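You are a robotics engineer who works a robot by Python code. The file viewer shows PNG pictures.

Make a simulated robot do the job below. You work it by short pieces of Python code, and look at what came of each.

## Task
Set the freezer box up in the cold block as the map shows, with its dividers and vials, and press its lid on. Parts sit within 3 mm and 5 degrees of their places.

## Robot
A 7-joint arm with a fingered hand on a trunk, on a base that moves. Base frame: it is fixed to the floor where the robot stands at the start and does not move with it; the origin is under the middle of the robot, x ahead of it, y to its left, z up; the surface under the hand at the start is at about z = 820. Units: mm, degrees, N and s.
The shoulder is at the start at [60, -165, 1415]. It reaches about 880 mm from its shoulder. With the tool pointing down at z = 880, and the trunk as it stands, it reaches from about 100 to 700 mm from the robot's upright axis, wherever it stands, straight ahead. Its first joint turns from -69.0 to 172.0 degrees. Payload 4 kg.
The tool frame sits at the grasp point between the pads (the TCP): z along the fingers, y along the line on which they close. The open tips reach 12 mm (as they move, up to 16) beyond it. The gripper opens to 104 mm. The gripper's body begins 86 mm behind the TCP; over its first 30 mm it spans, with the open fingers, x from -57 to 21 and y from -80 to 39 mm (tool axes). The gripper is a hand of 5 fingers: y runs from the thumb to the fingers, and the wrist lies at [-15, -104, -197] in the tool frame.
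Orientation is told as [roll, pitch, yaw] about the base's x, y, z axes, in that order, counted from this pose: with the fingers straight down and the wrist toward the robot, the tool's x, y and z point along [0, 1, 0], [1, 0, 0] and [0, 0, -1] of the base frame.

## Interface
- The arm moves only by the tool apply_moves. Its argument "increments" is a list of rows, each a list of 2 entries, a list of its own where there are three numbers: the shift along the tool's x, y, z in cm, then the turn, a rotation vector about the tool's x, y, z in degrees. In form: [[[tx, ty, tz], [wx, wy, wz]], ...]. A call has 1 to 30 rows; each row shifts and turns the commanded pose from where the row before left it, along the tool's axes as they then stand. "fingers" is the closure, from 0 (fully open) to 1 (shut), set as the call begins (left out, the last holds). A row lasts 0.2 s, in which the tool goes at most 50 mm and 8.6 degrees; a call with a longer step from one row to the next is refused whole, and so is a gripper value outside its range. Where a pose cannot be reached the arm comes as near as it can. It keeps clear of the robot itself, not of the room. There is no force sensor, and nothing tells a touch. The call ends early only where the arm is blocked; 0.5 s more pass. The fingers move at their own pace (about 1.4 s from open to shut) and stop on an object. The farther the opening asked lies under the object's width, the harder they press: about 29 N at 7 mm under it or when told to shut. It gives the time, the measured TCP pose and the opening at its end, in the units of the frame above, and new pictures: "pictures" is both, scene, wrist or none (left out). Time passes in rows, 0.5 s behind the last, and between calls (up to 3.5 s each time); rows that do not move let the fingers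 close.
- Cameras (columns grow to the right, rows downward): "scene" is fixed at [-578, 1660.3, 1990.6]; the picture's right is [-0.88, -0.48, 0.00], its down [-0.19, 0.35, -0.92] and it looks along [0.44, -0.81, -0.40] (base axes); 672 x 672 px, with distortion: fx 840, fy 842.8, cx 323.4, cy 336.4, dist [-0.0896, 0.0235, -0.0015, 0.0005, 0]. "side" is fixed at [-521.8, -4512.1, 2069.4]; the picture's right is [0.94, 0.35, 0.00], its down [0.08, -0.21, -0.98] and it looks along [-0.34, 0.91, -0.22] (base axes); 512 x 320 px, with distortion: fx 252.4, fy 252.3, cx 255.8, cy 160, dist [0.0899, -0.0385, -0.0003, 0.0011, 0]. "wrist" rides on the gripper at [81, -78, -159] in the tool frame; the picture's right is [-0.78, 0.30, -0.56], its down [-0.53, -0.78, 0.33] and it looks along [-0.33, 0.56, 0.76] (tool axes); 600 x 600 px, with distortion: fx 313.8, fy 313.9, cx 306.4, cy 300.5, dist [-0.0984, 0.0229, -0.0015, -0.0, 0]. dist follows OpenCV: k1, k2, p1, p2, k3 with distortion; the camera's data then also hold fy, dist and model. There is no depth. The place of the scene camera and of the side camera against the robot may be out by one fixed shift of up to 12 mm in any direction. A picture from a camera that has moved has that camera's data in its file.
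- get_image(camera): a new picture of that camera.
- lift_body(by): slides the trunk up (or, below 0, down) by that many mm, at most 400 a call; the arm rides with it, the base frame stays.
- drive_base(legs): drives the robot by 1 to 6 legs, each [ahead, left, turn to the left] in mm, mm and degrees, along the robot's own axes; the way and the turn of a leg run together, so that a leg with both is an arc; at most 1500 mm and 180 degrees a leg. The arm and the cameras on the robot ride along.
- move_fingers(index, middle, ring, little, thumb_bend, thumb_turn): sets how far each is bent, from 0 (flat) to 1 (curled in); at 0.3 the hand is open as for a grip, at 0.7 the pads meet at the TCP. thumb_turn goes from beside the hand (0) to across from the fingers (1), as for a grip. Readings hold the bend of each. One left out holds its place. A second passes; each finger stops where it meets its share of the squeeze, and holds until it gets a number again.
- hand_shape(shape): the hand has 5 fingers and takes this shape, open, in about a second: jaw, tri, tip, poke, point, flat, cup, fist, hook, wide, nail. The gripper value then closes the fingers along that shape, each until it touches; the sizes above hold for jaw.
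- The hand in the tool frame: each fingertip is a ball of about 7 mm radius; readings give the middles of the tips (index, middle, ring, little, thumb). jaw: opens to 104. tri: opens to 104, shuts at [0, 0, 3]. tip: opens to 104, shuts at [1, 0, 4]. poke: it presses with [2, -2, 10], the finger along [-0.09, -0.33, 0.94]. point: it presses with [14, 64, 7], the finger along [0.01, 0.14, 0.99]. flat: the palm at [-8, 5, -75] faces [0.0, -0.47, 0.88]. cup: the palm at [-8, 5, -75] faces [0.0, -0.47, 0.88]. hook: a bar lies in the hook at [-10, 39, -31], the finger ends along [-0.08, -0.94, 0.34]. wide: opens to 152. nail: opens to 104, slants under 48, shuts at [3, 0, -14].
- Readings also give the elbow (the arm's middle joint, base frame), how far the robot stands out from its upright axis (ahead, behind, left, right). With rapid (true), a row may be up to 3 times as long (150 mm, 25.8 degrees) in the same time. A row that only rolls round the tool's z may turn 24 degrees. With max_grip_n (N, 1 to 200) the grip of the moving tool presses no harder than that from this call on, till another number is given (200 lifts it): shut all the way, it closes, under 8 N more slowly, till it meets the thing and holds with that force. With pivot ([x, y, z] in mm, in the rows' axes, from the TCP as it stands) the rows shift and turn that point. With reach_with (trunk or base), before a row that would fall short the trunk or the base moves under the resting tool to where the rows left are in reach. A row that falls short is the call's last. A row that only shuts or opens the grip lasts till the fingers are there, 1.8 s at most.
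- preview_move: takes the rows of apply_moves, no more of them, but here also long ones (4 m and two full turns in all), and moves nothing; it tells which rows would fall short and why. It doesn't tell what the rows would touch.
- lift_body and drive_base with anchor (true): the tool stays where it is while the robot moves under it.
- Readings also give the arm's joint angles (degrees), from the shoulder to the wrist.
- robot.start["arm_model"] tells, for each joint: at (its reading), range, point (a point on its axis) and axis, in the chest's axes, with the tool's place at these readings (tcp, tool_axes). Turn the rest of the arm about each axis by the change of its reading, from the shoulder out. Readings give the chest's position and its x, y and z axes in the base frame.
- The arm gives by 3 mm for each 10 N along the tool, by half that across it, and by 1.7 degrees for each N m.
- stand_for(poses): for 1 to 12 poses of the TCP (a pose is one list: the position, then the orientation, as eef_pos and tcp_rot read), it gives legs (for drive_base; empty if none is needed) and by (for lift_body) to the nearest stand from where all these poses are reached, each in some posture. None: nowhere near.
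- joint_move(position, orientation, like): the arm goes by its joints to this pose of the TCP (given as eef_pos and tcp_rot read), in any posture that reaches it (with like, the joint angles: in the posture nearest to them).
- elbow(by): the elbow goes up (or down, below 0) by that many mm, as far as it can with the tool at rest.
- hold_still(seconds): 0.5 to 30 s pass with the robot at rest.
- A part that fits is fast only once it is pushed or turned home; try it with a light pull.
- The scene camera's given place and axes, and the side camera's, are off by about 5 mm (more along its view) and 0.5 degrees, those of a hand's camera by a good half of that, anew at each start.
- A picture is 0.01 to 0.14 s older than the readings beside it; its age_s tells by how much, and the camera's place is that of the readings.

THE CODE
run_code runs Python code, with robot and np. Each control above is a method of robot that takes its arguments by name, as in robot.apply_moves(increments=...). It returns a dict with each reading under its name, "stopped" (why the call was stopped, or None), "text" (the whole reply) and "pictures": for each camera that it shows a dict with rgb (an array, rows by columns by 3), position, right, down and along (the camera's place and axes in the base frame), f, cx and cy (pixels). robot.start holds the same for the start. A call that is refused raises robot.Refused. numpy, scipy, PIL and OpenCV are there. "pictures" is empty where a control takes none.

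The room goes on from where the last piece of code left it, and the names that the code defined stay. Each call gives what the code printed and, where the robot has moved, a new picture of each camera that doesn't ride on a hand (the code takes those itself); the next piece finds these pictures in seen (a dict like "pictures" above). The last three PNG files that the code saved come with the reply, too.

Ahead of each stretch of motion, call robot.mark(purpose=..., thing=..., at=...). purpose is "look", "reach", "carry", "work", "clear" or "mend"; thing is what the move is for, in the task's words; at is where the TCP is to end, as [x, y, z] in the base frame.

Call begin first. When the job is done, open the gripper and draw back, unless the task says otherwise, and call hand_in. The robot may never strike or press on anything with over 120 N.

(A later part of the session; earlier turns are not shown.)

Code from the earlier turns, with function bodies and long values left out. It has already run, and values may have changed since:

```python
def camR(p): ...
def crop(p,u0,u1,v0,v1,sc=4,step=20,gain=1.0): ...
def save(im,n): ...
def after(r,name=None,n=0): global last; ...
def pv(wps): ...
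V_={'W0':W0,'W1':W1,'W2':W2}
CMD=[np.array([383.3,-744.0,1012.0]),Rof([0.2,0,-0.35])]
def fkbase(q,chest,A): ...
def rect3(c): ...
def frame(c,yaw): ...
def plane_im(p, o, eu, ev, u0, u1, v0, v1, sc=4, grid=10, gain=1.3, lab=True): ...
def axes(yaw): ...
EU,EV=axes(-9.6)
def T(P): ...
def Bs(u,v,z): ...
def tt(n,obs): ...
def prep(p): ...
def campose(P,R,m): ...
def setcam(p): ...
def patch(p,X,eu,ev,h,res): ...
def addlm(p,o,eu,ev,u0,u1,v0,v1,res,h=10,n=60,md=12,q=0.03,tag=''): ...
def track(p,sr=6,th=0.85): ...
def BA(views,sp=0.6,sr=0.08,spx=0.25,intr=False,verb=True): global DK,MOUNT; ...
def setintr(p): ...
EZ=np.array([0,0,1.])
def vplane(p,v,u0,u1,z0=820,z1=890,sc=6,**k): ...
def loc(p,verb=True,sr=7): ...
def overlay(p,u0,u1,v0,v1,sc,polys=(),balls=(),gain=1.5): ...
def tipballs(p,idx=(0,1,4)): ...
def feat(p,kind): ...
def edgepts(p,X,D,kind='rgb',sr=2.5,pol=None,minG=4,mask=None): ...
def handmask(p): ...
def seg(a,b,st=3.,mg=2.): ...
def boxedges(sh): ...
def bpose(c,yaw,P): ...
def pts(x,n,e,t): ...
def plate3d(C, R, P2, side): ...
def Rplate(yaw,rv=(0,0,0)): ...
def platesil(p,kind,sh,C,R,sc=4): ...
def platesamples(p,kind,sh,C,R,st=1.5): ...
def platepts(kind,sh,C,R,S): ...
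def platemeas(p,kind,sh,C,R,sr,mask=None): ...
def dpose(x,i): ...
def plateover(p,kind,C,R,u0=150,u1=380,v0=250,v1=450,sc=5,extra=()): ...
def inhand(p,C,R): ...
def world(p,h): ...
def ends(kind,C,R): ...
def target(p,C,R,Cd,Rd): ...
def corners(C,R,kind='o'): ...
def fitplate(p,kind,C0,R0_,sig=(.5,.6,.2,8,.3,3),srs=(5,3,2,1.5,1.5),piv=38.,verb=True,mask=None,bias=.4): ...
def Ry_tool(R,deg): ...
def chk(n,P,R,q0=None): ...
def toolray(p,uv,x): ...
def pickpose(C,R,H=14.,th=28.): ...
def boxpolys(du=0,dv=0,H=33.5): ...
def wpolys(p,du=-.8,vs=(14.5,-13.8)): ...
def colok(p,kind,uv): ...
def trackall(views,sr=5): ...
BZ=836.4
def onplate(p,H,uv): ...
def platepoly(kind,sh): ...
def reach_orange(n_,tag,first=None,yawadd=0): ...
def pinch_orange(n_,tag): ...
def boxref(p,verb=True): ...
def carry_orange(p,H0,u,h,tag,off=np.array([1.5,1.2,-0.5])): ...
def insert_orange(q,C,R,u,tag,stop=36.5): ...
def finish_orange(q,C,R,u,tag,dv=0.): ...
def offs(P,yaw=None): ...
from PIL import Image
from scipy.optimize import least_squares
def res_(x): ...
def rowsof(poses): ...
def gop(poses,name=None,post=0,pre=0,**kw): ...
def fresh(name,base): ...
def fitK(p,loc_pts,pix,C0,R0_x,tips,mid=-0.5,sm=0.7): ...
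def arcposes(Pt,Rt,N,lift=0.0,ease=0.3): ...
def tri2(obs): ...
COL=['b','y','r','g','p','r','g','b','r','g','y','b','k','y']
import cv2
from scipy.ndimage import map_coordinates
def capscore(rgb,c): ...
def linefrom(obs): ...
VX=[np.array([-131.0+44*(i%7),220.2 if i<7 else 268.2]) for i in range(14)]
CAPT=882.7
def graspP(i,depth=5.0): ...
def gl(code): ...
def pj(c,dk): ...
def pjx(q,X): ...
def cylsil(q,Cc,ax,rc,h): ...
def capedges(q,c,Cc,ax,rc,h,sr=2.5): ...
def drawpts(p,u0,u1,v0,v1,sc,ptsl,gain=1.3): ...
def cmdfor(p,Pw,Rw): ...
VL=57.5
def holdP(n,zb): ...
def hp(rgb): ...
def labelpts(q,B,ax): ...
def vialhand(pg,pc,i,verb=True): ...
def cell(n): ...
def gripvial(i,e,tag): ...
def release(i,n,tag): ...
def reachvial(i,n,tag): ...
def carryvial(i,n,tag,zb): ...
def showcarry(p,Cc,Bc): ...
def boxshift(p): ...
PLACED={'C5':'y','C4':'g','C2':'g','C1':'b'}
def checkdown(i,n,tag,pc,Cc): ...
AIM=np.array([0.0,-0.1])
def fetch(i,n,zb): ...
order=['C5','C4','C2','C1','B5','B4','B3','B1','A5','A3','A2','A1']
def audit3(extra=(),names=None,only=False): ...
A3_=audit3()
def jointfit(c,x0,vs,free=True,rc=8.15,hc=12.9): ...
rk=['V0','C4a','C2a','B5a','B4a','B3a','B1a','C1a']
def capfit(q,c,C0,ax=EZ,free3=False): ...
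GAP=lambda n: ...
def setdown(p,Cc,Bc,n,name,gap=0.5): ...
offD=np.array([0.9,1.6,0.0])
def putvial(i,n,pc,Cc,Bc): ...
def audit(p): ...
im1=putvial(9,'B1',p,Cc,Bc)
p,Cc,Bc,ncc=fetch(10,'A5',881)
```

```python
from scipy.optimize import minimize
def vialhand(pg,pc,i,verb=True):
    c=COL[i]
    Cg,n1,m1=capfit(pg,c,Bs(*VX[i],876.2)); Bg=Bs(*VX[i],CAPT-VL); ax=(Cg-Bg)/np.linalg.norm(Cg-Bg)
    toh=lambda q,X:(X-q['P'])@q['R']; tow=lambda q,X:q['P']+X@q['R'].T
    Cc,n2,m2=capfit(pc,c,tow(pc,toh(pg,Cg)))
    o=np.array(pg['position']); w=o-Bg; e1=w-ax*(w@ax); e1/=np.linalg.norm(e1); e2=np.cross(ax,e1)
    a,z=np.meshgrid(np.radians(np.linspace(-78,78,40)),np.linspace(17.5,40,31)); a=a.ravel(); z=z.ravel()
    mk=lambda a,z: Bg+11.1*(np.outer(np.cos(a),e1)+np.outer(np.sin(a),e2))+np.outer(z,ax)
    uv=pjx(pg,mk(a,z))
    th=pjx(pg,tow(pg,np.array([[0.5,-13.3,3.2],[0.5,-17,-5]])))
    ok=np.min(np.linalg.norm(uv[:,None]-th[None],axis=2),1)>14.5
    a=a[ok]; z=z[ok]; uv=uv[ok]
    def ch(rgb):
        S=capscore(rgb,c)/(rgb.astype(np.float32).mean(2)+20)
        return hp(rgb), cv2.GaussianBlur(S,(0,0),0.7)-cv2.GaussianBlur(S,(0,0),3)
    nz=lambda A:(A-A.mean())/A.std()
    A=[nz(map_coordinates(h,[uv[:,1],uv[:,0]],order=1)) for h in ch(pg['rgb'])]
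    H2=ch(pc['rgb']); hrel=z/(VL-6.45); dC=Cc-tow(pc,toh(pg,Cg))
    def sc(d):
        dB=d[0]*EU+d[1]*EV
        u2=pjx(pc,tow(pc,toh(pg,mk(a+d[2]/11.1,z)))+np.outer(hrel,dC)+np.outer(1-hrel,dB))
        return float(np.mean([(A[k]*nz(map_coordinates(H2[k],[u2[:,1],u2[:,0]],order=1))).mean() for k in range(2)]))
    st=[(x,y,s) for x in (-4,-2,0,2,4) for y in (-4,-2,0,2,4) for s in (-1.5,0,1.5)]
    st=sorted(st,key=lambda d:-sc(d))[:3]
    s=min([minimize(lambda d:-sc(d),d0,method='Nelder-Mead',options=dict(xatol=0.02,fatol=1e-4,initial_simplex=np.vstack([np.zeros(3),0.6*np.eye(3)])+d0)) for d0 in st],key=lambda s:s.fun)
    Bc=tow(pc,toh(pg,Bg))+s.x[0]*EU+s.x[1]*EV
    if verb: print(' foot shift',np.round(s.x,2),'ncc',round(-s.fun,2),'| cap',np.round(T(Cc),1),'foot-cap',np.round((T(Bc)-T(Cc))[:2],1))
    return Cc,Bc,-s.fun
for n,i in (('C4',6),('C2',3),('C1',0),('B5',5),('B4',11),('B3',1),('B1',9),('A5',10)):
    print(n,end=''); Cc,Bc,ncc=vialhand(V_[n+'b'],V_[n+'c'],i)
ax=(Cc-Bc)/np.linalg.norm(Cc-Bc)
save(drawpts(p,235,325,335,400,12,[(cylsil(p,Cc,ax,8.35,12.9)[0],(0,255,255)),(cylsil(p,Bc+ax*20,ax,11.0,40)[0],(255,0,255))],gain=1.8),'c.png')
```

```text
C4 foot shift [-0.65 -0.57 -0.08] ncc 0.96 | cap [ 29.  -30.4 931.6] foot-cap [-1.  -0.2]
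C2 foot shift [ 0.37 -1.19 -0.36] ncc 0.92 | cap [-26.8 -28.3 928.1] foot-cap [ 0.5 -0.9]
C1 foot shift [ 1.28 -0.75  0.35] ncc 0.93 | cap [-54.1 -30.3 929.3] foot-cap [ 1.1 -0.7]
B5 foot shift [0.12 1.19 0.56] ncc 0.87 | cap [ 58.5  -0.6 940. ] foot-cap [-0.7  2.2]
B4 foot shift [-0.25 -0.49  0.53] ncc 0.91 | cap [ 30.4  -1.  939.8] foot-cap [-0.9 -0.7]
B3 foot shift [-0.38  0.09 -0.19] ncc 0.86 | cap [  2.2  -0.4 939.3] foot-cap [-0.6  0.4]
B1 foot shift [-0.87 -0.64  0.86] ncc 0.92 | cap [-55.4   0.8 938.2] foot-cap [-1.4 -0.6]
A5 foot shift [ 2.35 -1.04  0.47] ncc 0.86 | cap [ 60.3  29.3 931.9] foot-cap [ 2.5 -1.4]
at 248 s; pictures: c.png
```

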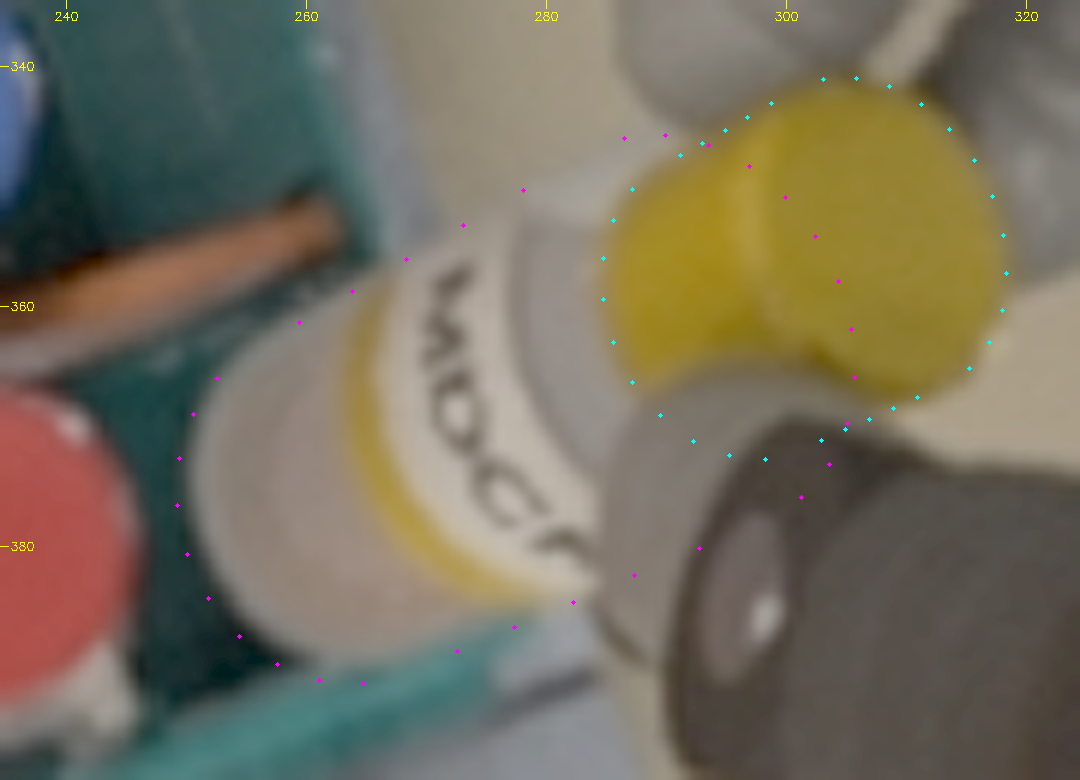

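```python
Bc2=Bs(*(T(Cc)[:2]+np.array([2.0,-1.2])),T(Bc)[2])
im1=putvial(10,'A5',p,Cc,Bc2)
offR=np.array([2.0,1.2,0.2]); offB=np.array([0.8,1.4,0.2])
p,Cc,Bc,ncc=fetch(7,'A3',889)
print(boxshift(p)); audit(p)
save(im1,'b.png'); save(showcarry(p,Cc,Bc),'c.png')
```

```text
corr [-1.45  0.69] down 44.6 drift [-0.1 -0.3  0.3]
A5d rows 0 t 249.4 stop None cmd [ 441.54 -429.19  891.24] meas-cmd [-1.34  0.99 -0.74] [-0.2  -0.14  0.09] grip 11.6
   !! ["joints allow a turn about the tool's z of: [140.0, -280.0]"]
  loc A5d 153 med 0.05 d [ 0.72  0.94  0.32  0.02  0.03 -0.03] sd [0.09 0.17 0.21] TCP [ 59.79  29.05 891.29] [-0.05 -3.02 35.35] off [0.73 1.39 0.05]
 down: cap [-0.5  0.1] 886.9 slip 0.47 25 0.16 11.6
A5e rows 1 t 250.8 stop None cmd [ 441.54 -429.19  891.24] meas-cmd [-0.34  1.59 -1.64] [-0.2  -0.14  0.09] grip 22.8
   !! ["joints allow a turn about the tool's z of: [140.0, -280.0]"]
  loc A5e 152 med 0.06 d [ 0.38  0.9   0.39  0.04 -0.02 -0.05] sd [0.09 0.17 0.21] TCP [ 60.09  29.11 890.91] [-0.06 -2.97 35.36] off [ 0.75  1.08 -0.33]
 stands at [-0.32 -0.53] 32 0.17
A3a rows 14 t 254.1 stop None cmd [ 706.81 -281.77  880.13] meas-cmd [-0.31  2.67 -1.03] [-0.2  -0.14  0.09] grip 22.8
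   !! ["joints allow a turn about the tool's z of: [120.0, -60.0]"]
  loc A3a 19 med 0.08 d [ 0.54 -0.21  0.22  0.01  0.01 -0.01] sd [0.32 0.18 0.17] TCP [-130.5   266.05  879.78] [ 0.   -3.04 35.46] off [ 0.87  2.07 -0.35]
 cap [-0.09  0.25] 32 error to fix [ 1.38 -0.83  0.55] [8.9, 17.5, 4.0] [0.4, -19.9, 3.2]
A3b rows 0 t 255.1 stop None cmd [ 708.2  -282.61  881.28] meas-cmd [0.   2.31 0.22] [-0.2  -0.14  0.09] grip 12.5
   !! ["joints allow a turn about the tool's z of: [120.0, -60.0]"]
  loc A3b 19 med 0.09 d [ 0.3  -0.18  0.04  0.01 -0.   -0.01] sd [0.32 0.18 0.17] TCP [-129.2   267.65  881.34] [-0.01 -2.99 35.44] off [0.86 1.36 0.06]
 tips [9.0, 13.6, 3.8] [-8.7, 12.9, 3.7] [0.6, -11.7, 2.7] 12.5
A3c rows 14 t 258.4 stop None cmd [ 450.69 -372.44  943.64] meas-cmd [-1.49  0.44 -1.54] [-0.2  -0.14  0.09] grip 10.0
   !! ["joints allow a turn about the tool's z of: [120.0, -40.0]"]
  loc A3c 120 med 0.06 d [-0.11  0.3   0.12 -0.01 -0.02 -0.1 ] sd [0.08 0.11 0.15] TCP [  2.95  27.11 942.42] [-0.11 -3.01 35.45] off [-0.86  1.01 -1.22]
 tips [8.8, 12.1, 3.8] [-9.5, 12.2, 4.2] [-0.1, -13.0, 3.2] 10.0
 foot shift [ 1.38 -1.33 -0.11] ncc 0.96 | cap [  1.5  28.  937.3] foot-cap [ 1.1 -1.6]
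 cell [ 1.55 29.7 ]
(array([-0.5,  0. , -0.1,  0.1, -0.4, -0.3, -0.3]), array([0.6]))
 audit {'C5': [-0.4, 0.4], 'C4': [2.3, 0.5], 'C2': [-0.5, -0.4], 'C1': [-1.3, 1.7], 'B5': [-1.4, -2.0], 'B4': [1.9, 1.3], 'B3': [-2.4, 1.2], 'B1': [2.0, -0.0], 'A5': [-0.1, -0.4]}
at 258 s; pictures: scene, side, b.png, c.png
```

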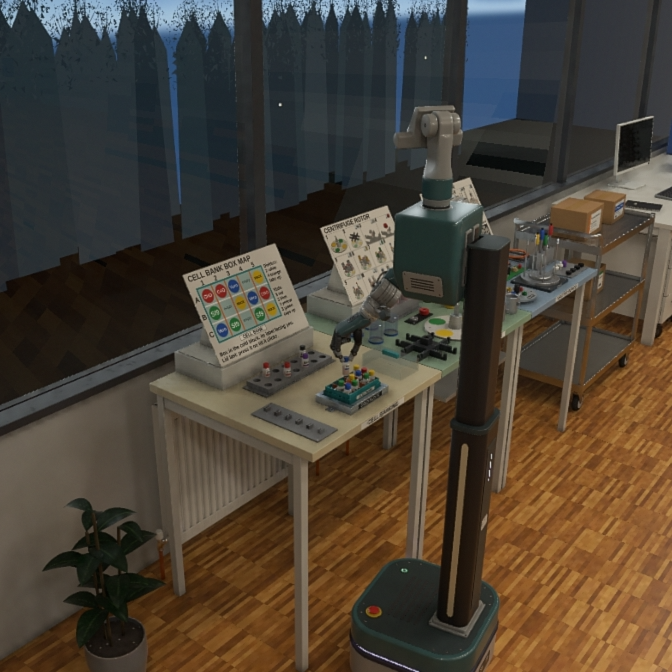

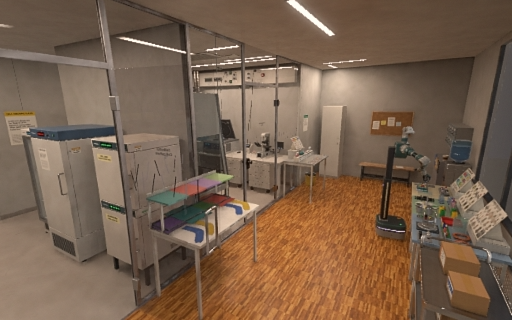

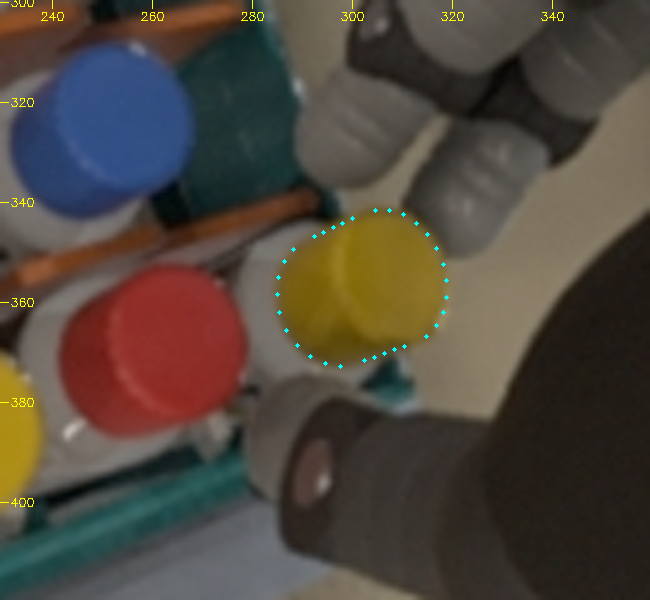

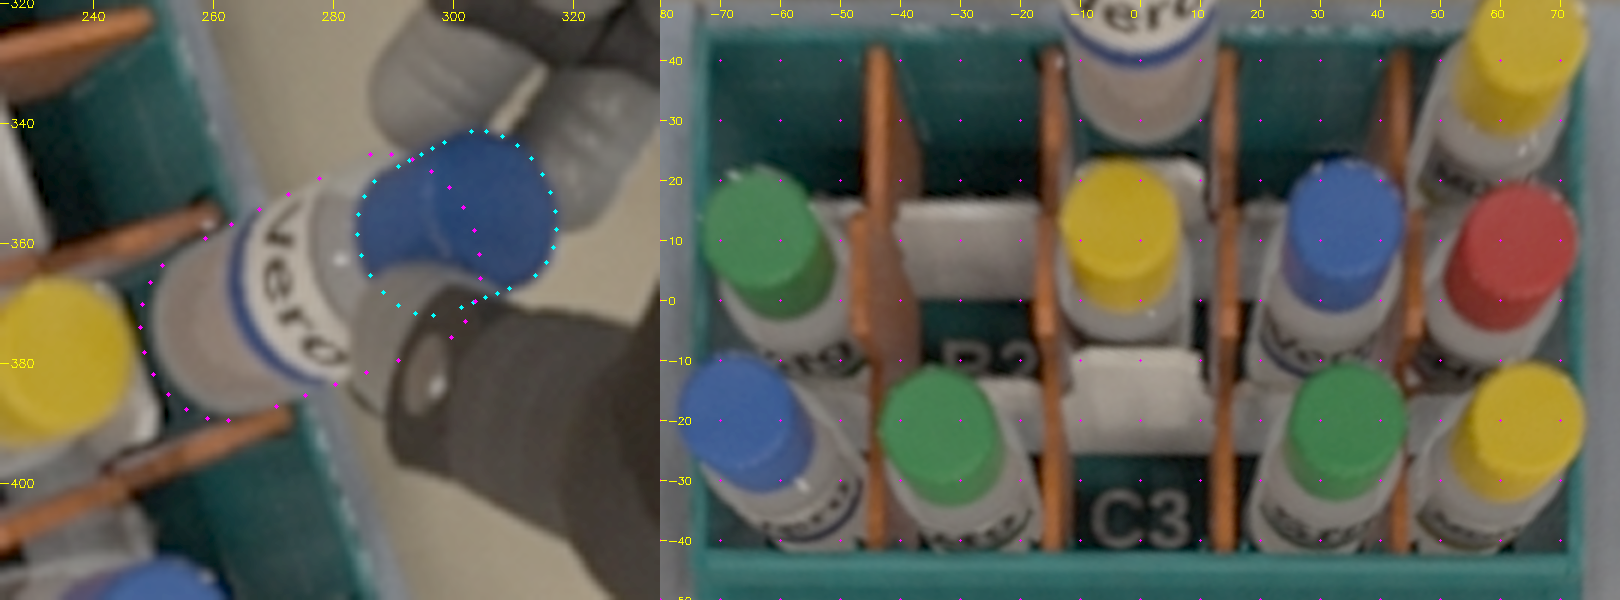

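```python
GAP=lambda n: -0.1 if (n[0]=='B' or n=='A3') else -0.6
offD=np.array([0.3,1.3,-0.3]); BU,BV=1.45,0.9
def checkdown(i,n,tag,pc,Cc):
    p=V_[tag+'d']; loc(p)
    Cp=p['P']+p['R']@(pc['R'].T@(Cc-pc['P']))
    Cf,n_,m_=capfit(p,COL[i],Cp); dd=np.linalg.norm(Cf-Cp)
    print(' down: cap',np.round(T(Cf)[:2]-cell(n),1),round(T(Cf)[2],1),'slip',round(dd,2),n_,round(m_,2),last['grip_width'])
    return (dd<2.0 and m_<0.6 and abs(T(Cf)[2]-887.4)<2.4),Cp
im1=putvial(7,'A3',p,Cc,Bc)
offR=np.array([1.8,1.3,0.0]); offB=np.array([0.3,1.2,-0.5])
p,Cc,Bc,ncc=fetch(2,'A2',881)
print(boxshift(p)); audit(p)
save(im1,'b.png'); save(showcarry(p,Cc,Bc),'c.png')
```

```text
corr [-0.45  2.37] down 50.0 drift [-0.5 -0.1 -0.4]
A3d rows 0 t 260.1 stop None cmd [ 452.64 -372.51  893.3 ] meas-cmd [-0.64  2.11  0.1 ] [-0.2  -0.14  0.09] grip 9.2
   !! ["joints allow a turn about the tool's z of: [130.0, -300.0]"]
  loc A3d 148 med 0.05 d [ 0.05 -0.02  0.09 -0.02  0.04 -0.07] sd [0.06 0.08 0.16] TCP [  2.11  29.78 893.6 ] [-0.06 -2.99 35.39] off [-0.03  1.47  0.3 ]
 down: cap [-0.7  0.7] 888.5 slip 0.13 25 0.06 9.2
A3e rows 1 t 261.5 stop None cmd [ 452.64 -372.51  893.3 ] meas-cmd [-0.64  2.01  0.2 ] [-0.2  -0.14  0.09] grip 20.9
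   !! ["joints allow a turn about the tool's z of: [130.0, -300.0]"]
  loc A3e 148 med 0.05 d [ 0.04  0.03  0.01 -0.03  0.   -0.08] sd [0.06 0.08 0.16] TCP [  2.18  29.82 893.66] [-0.11 -3.02 35.38] off [-0.    1.39  0.36]
 stands at [-0.45  0.71] 28 0.09
A2a rows 11 t 264.3 stop None cmd [ 645.01 -360.64  880.33] meas-cmd [-0.21  0.44  0.57] [-0.2  -0.14  0.09] grip 20.9
   !! ["joints allow a turn about the tool's z of: [180.0, -120.0]"]
  loc A2a 73 med 0.06 d [ 0.4   0.19 -0.1   0.03 -0.01 -0.03] sd [0.19 0.15 0.18] TCP [-40.65 218.04 880.37] [-0.07 -3.   35.37] off [0.36 0.35 0.04]
 cap [-0.19 -0.04] 32 error to fix [ 1.43  1.14 -0.04] [8.7, 19.0, 4.0] [-0.4, -19.8, 2.9]
A2b rows 0 t 265.4 stop None cmd [ 646.44 -359.5   880.29] meas-cmd [ 0.26  2.   -0.49] [-0.2  -0.14  0.09] grip 10.9
   !! ["joints allow a turn about the tool's z of: [190.0, -120.0]"]
  loc A2b 72 med 0.06 d [ 0.08 -0.46  0.19  0.   -0.03 -0.05] sd [0.19 0.15 0.18] TCP [-42.68 219.69 880.06] [-0.08 -3.03 35.42] off [ 0.89  0.94 -0.23]
 tips [7.8, 12.5, 4.1] [-9.7, 11.9, 3.0] [-0.1, -13.1, 2.4] 10.9
A2c rows 13 t 268.4 stop None cmd [ 456.24 -343.58  936.34] meas-cmd [-1.44 -0.12  1.06] [-0.2  -0.14  0.09] grip 10.3
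   !! ["joints allow a turn about the tool's z of: [110.0, -40.0]"]
  loc A2c 93 med 0.06 d [ 1.23  0.59  0.28  0.05  0.04 -0.06] sd [0.1  0.11 0.18] TCP [-26.22  29.99 937.25] [-0.05 -3.01 35.44] off [1.3  0.44 0.92]
 tips [8.7, 12.3, 3.9] [-9.7, 11.9, 3.0] [-0.1, -13.1, 2.4] 10.3
 foot shift [0.48 0.59 0.29] ncc 0.95 | cap [-26.8  31.5 933.4] foot-cap [ 0.7 -0.4]
 cell [-27.55  29.9 ]
(array([-0.4,  0. ,  0. , -0.3, -0.2, -0.2]), array([0.3]))
 audit {'C5': [-0.4, 0.1], 'C4': [2.5, 0.4], 'C2': [-0.3, -0.6], 'C1': [-1.2, 1.6], 'B5': [-1.4, -2.3], 'B4': [2.1, 0.9], 'B3': [-2.2, 1.0], 'B1': [2.1, -0.3], 'A5': [-0.1, -0.6], 'A3': [-0.2, 1.1]}
at 268 s; pictures: scene, side, b.png, c.png
```

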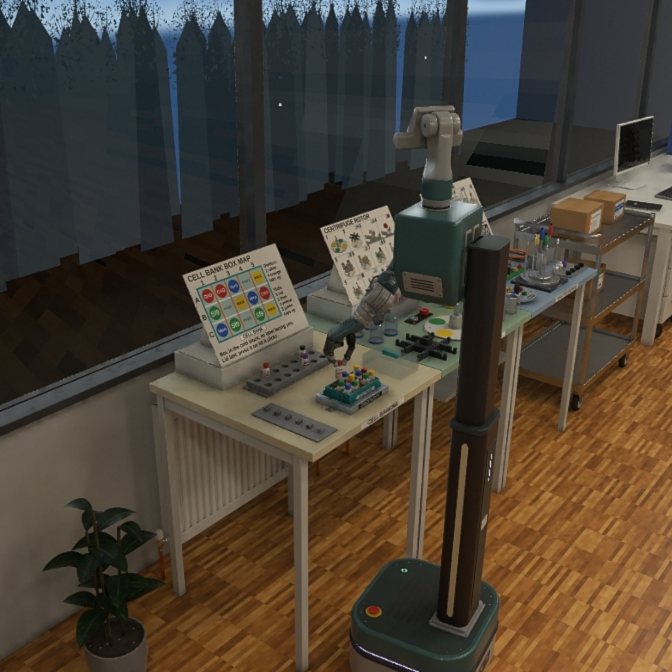

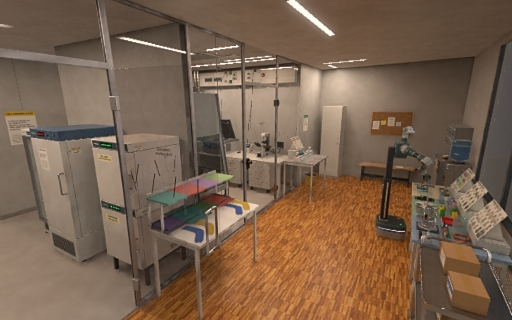

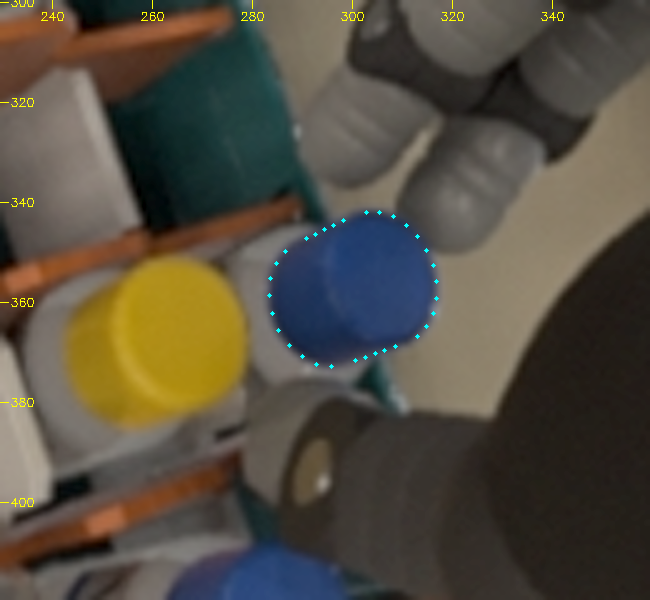

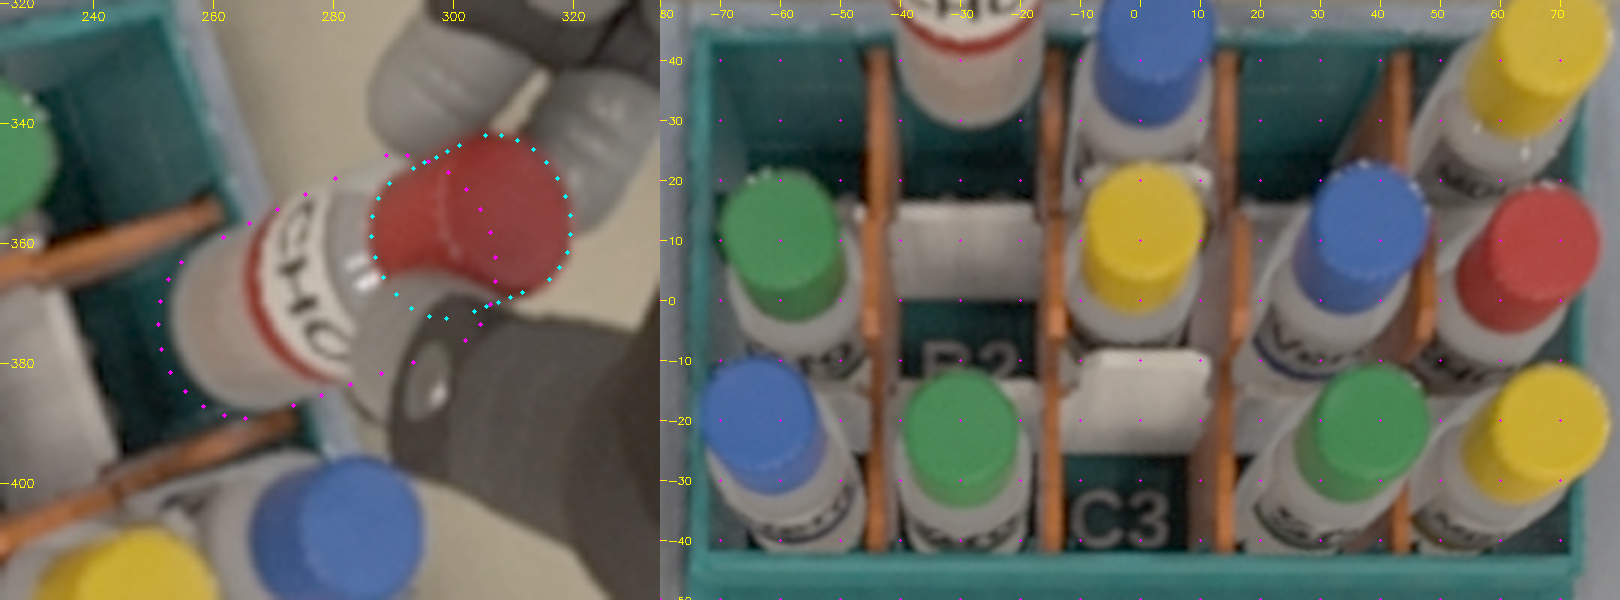

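```python
offD=np.array([0.6,1.1,0.1])
im1=putvial(2,'A2',p,Cc,Bc)
offR=np.array([1.2,1.4,0.0]); offB=np.array([0.8,0.8,-0.2])
p,Cc,Bc,ncc=fetch(8,'A1',881)
print(boxshift(p)); audit(p)
save(im1,'b.png'); save(showcarry(p,Cc,Bc),'c.png')
```

```text
corr [-1.01 -1.52] down 46.6 drift [ 0.3 -0.3  0.3]
A2d rows 0 t 270.0 stop None cmd [ 455.19 -342.6   890.07] meas-cmd [ 0.31  1.3  -0.47] [-0.2  -0.14  0.09] grip 11.2
   !! ["joints allow a turn about the tool's z of: [120.0, -300.0]"]
  loc A2d 137 med 0.04 d [ 0.34 -0.12  0.07  0.03 -0.01  0.03] sd [0.07 0.09 0.14] TCP [-26.76  28.52 890.18] [-0.12 -3.04 35.44] off [0.99 0.22 0.11]
 down: cap [0.4 0.3] 886.3 slip 0.25 25 0.19 11.2
A2e rows 1 t 271.5 stop None cmd [ 455.19 -342.6   890.07] meas-cmd [ 0.61  1.1  -0.27] [-0.2  -0.14  0.09] grip 21.8
   !! ["joints allow a turn about the tool's z of: [120.0, -300.0]"]
  loc A2e 134 med 0.04 d [ 0.28  0.24  0.16  0.02 -0.01 -0.06] sd [0.07 0.11 0.16] TCP [-26.93  28.7  890.48] [-0.13 -3.04 35.35] off [1.2  0.37 0.41]
 stands at [-1.06 -1.21] 32 0.11
A1a rows 13 t 274.6 stop None cmd [ 700.27 -325.36  880.33] meas-cmd [0.63 1.26 1.07] [-0.2  -0.14  0.09] grip 21.5
   !! ["joints allow a turn about the tool's z of: [140.0, -70.0]"]
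  loc A1a 48 med 0.08 d [-0.25  0.7  -0.35  0.05 -0.02 -0.03] sd [0.16 0.13 0.14] TCP [-85.86 267.79 881.31] [-0.08 -3.04 35.49] off [1.68 1.35 0.99]
 cap [-0.08  0.2 ] 32 error to fix [-0.28  0.09 -0.99] [8.8, 18.3, 3.5] [-0.7, -18.4, 3.6]
A1b rows 0 t 275.7 stop None cmd [ 700.   -325.27  879.34] meas-cmd [1.2  1.57 1.06] [-0.2  -0.14  0.09] grip 12.0
   !! ["joints allow a turn about the tool's z of: [140.0, -70.0]"]
  loc A1b 48 med 0.09 d [ 0.02  0.28 -0.44  0.09  0.01 -0.07] sd [0.16 0.13 0.14] TCP [-86.37 268.02 880.01] [-0.11 -3.04 35.45] off [2.27 1.73 0.67]
 tips [9.7, 11.3, 4.2] [-8.9, 13.0, 3.6] [0.5, -13.2, 2.3] 12.0
A1c rows 14 t 278.9 stop None cmd [ 460.58 -314.59  936.04] meas-cmd [-0.38  1.59 -0.44] [-0.2  -0.14  0.09] grip 11.0
   !! ["joints allow a turn about the tool's z of: [110.0, -310.0]"]
  loc A1c 72 med 0.05 d [ 0.81 -0.36  0.15  0.04  0.01 -0.07] sd [0.09 0.11 0.2 ] TCP [-56.    29.29 936.03] [-0.09 -3.   35.47] off [ 1.25  0.92 -0.01]
 tips [9.7, 11.3, 4.2] [-9.0, 12.1, 4.5] [-0.5, -12.0, 2.6] 11.0
 foot shift [0.39 0.46 0.17] ncc 0.95 | cap [-57.4  30.2 932.2] foot-cap [ 1.2 -0.3]
 cell [-56.55  29.9 ]
(array([-0.1,  0.2, -0. ,  0.3, -0. ]), array([-0.4]))
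 audit {'C4': [2.7, 0.5], 'C2': [0.0, -0.5], 'C1': [-0.9, 1.7], 'B5': [-1.2, -2.2], 'B4': [2.5, 1.1], 'B3': [-2.1, 1.1], 'B1': [2.4, -0.2], 'A5': [0.1, -0.5], 'A3': [0.1, 1.1], 'A2': [-0.3, -0.8]}
at 279 s; pictures: scene, side, b.png, c.png
```

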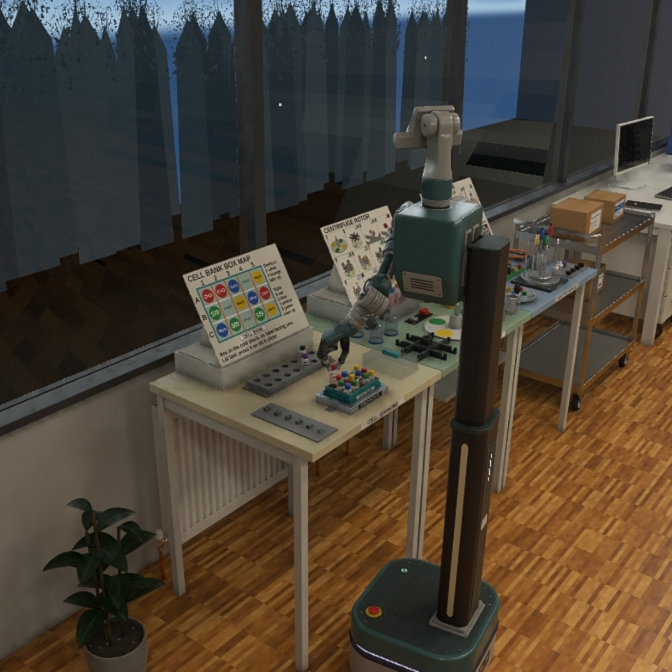

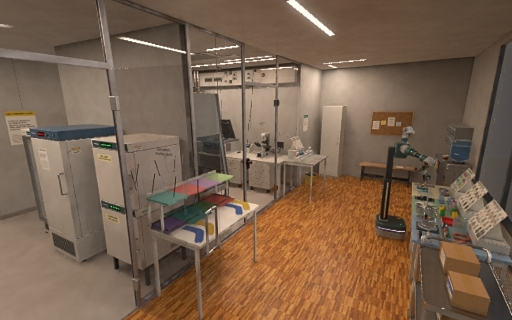

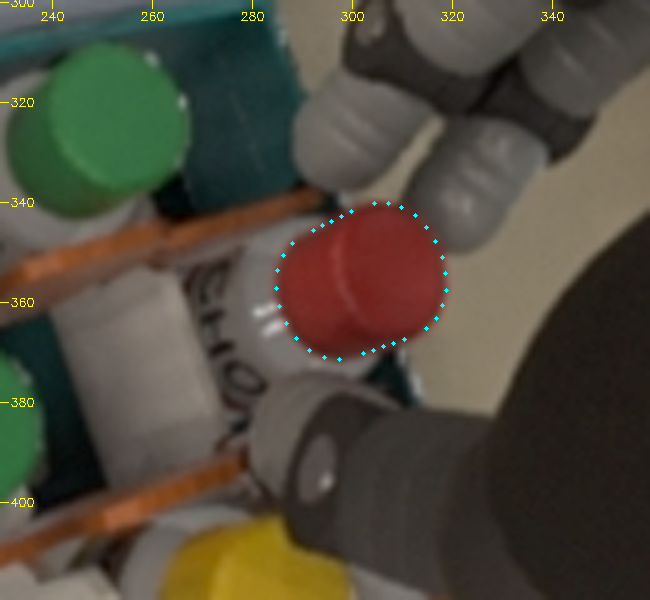

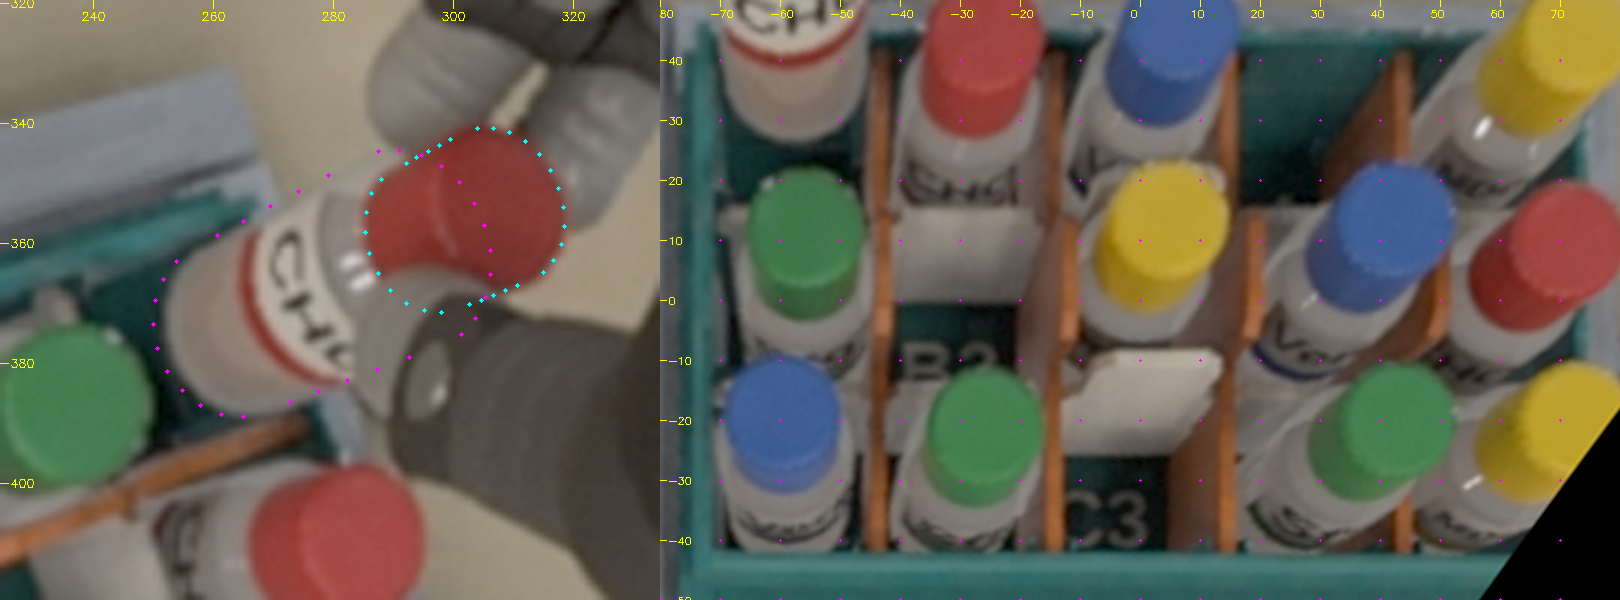

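```python
GAP=lambda n: 0.0
im1=putvial(8,'A1',p,Cc,Bc)
p=V_['A1e']
BUm=[];BVm=[]
for n in order:
    for s in 'cde':
        k=n+s
        if k in V_ and n!='C5':
            us,vs=boxshift(V_[k]); BUm+=[u for u in us if abs(u)<1.2]; BVm+=[v for v in vs if abs(v)<1.2]
print('box',np.mean(BUm),np.mean(BVm),len(BUm),len(BVm))
for n,c in PLACED.items():
    k0=order.index(n); vs=[n+'e']+[m+s for m in order[k0+1:] for s in 'cde' if m+s in V_]
    if len(vs)>3:
        x,ne,md,sd=jointfit(c,np.r_[cell(n),887.9],vs,rc=8.35); d=x[:2]-cell(n)-[np.mean(BUm),np.mean(BVm)]
        print(n,c,np.round(d,2),'r',round(float(np.linalg.norm(d)),2),np.round(x[2:],2),ne,round(md,2))
Image.fromarray(p['rgb']).resize((1200,1200),Image.LANCZOS).save('w.png')
Lc=Bs(238,41,860)
for k,q in V_.items():
    if 'P' in q:
        a=pjx(q,Lc)[0]; c_=(Lc-q['position'])@camR(q).T
        if c_[2]>50 and 0<a[0]<600 and 0<a[1]<620: print(k,np.round(a),round(c_[2]))
```

```text
corr [ 0.45 -0.3 ] down 44.8 drift [ 0.3 -0.1 -0. ]
A1d rows 0 t 280.4 stop None cmd [ 460.47 -315.05  891.17] meas-cmd [ 1.13  0.95 -0.67] [-0.2  -0.14  0.09] grip 12.0
   !! ["joints allow a turn about the tool's z of: [120.0, -310.0]"]
  loc A1d 115 med 0.04 d [ 0.38  0.96 -0.15  0.07 -0.   -0.02] sd [0.07 0.07 0.15] TCP [-56.1   29.96 891.22] [-0.07 -3.03 35.5 ] off [2.03 1.37 0.05]
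 down: cap [-0.6  0.8] 887.4 slip 0.38 26 0.17 12.0
A1e rows 1 t 281.9 stop None cmd [ 460.47 -315.05  891.17] meas-cmd [ 1.03  0.45 -0.77] [-0.2  -0.14  0.09] grip 21.8
   !! ["joints allow a turn about the tool's z of: [120.0, -310.0]"]
  loc A1e 114 med 0.05 d [ 0.34  0.96 -0.04  0.07  0.01 -0.04] sd [0.07 0.08 0.14] TCP [-55.6   29.88 891.22] [-0.07 -3.01 35.44] off [1.86 0.89 0.05]
 stands at [-0.42  0.15] 32 0.12
box -0.0789156626506024 -0.280327868852459 166 61
C5 y [-0.24  0.42] r 0.49 [887.31   8.45  12.85] 29 0.27
C4 g [2.51 0.51] r 2.56 [887.62   8.36  13.18] 31 0.33
C2 g [-0.16 -0.5 ] r 0.53 [887.99   8.38  13.02] 26 0.29
C1 b [-1.07  1.71] r 2.02 [887.77   8.37  12.96] 25 0.26
B5 r [-1.27 -1.86] r 2.25 [887.38   8.49  12.7 ] 20 0.27
B4 b [2.09 1.09] r 2.36 [887.76   8.45  12.87] 17 0.35
B3 y [-2.19  1.04] r 2.42 [888.14   8.39  12.81] 14 0.22
B1 g [ 2.24 -0.22] r 2.25 [888.     8.24  12.96] 12 0.25
A5 y [-0.   -0.27] r 0.27 [887.64   8.39  12.74] 10 0.24
A3 b [-0.2   0.83] r 0.86 [888.5    8.35  12.73] 5 0.25
A2 r [-0.74 -2.  ] r 2.14 [889.68   8.36  12.41] 2 0.3
W0 [309. 346.] 484
W1 [109. 306.] 344
W2 [112. 280.] 283
B0 [ 25. 236.] 181
B1 [ 16. 165.] 133
B2 [ 16. 165.] 133
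B3 [462. 434.] 326
B4 [493. 432.] 301
B5 [458. 442.] 352
D0 [562. 503.] 391
D1 [586. 506.] 370
D2 [586. 507.] 370
D3 [448. 447.] 332
D4 [449. 456.] 325
D5 [460. 457.] 315
D6 [483. 455.] 297
D9 [450. 431.] 342
D10 [456. 434.] 333
D11 [481. 431.] 313
E0 [458. 431.] 366
E1 [557. 473.] 414
E2 [576. 473.] 397
E3 [576. 473.] 396
E4 [535. 474.] 436
F0 [553. 445.] 437
F2 [570. 444.] 420
F3 [570. 444.] 420
G4 [257. 388.] 402
G5 [270. 392.] 403
G6 [278. 395.] 401
G7 [270. 394.] 402
G8 [270. 394.] 401
G9 [270. 395.] 401
H0 [458. 449.] 369
Ia [593. 556.] 340
Ib [593. 556.] 340
Ka [573. 457.] 414
Kb [573. 457.] 413
V2 [387. 543.] 259
V3 [429. 553.] 228
C5e [430. 553.] 228
C4c [400. 574.] 256
C4d [443. 587.] 222
C4e [444. 587.] 221
B5c [360. 563.] 249
B5d [409. 577.] 212
B5e [408. 577.] 212
B4c [373. 594.] 244
B4d [422. 617.] 206
B4e [423. 617.] 205
A5c [343. 588.] 223
A5d [388. 612.] 190
A5e [388. 612.] 190
at 282 s; pictures: scene, side, w.png
```

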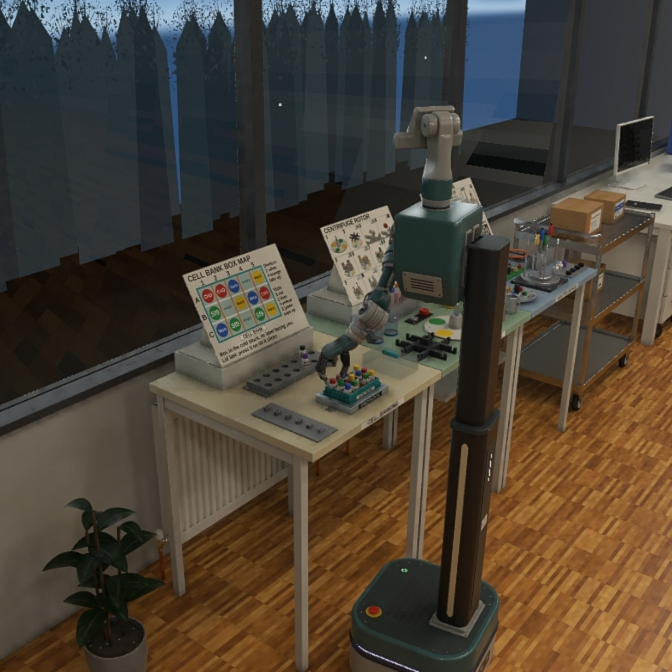

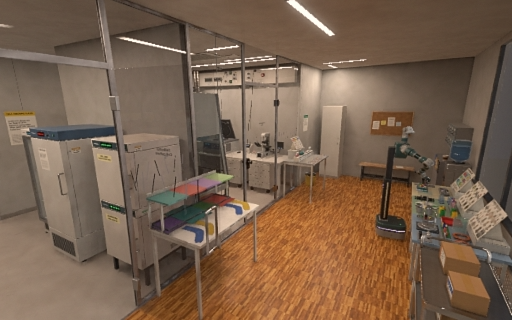

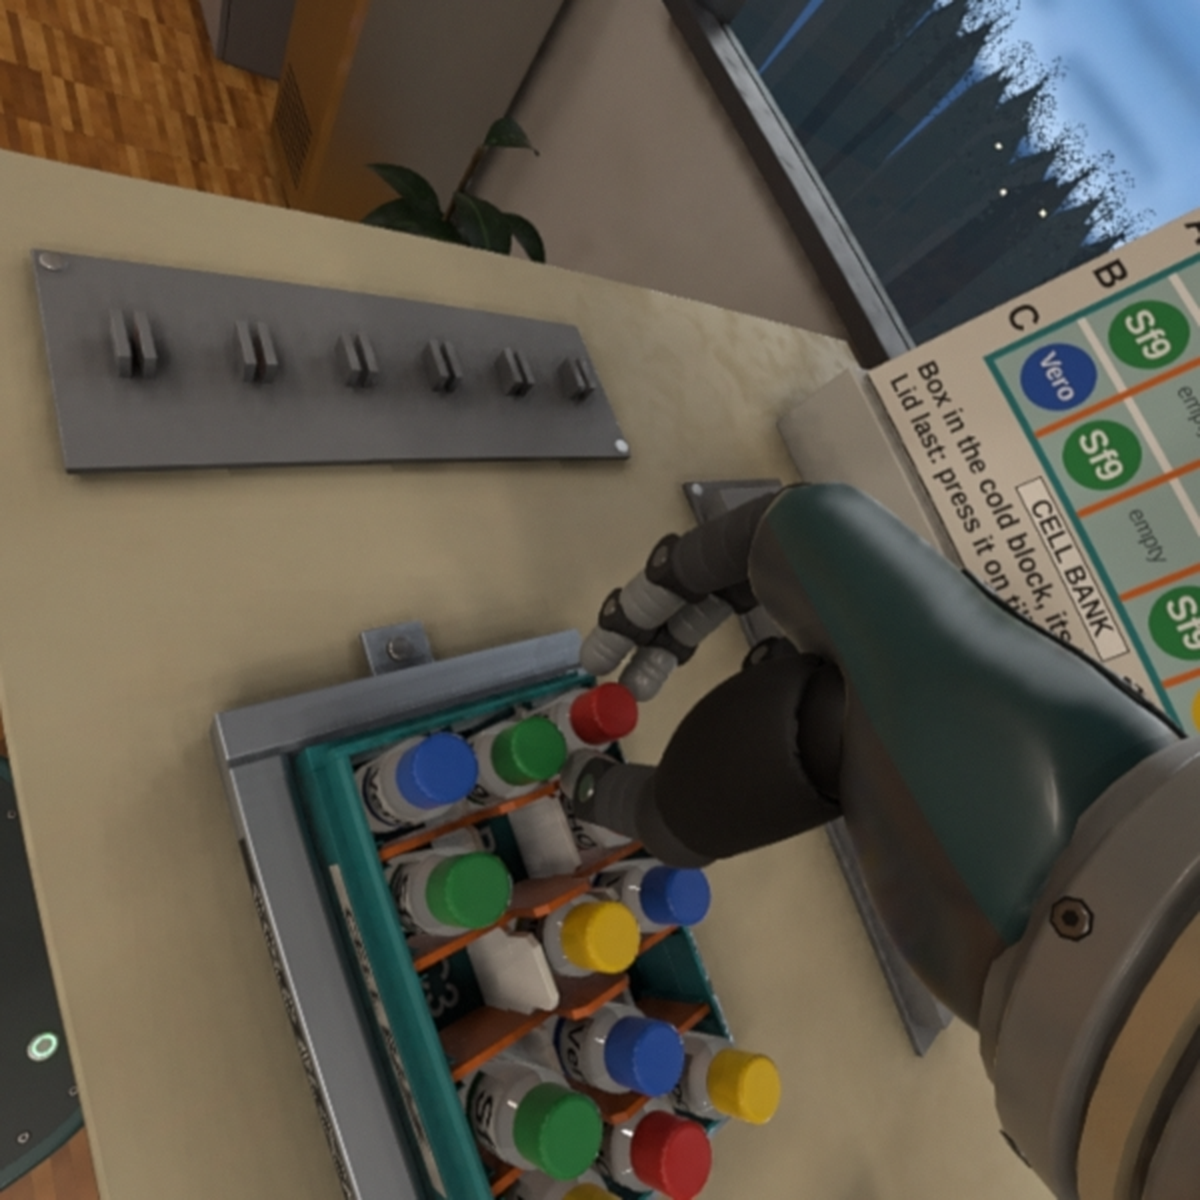

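```python
save(crop(V_['V2'],240,480,440,600,sc=6,gain=1.4),'a.png')
save(crop(V_['W2'],20,220,180,400,sc=6,gain=1.4),'b.png')
save(crop(V_['G5'],190,370,310,480,sc=7,gain=1.4),'c.png')
```

```text
at 282 s; pictures: a.png, b.png, c.png
```

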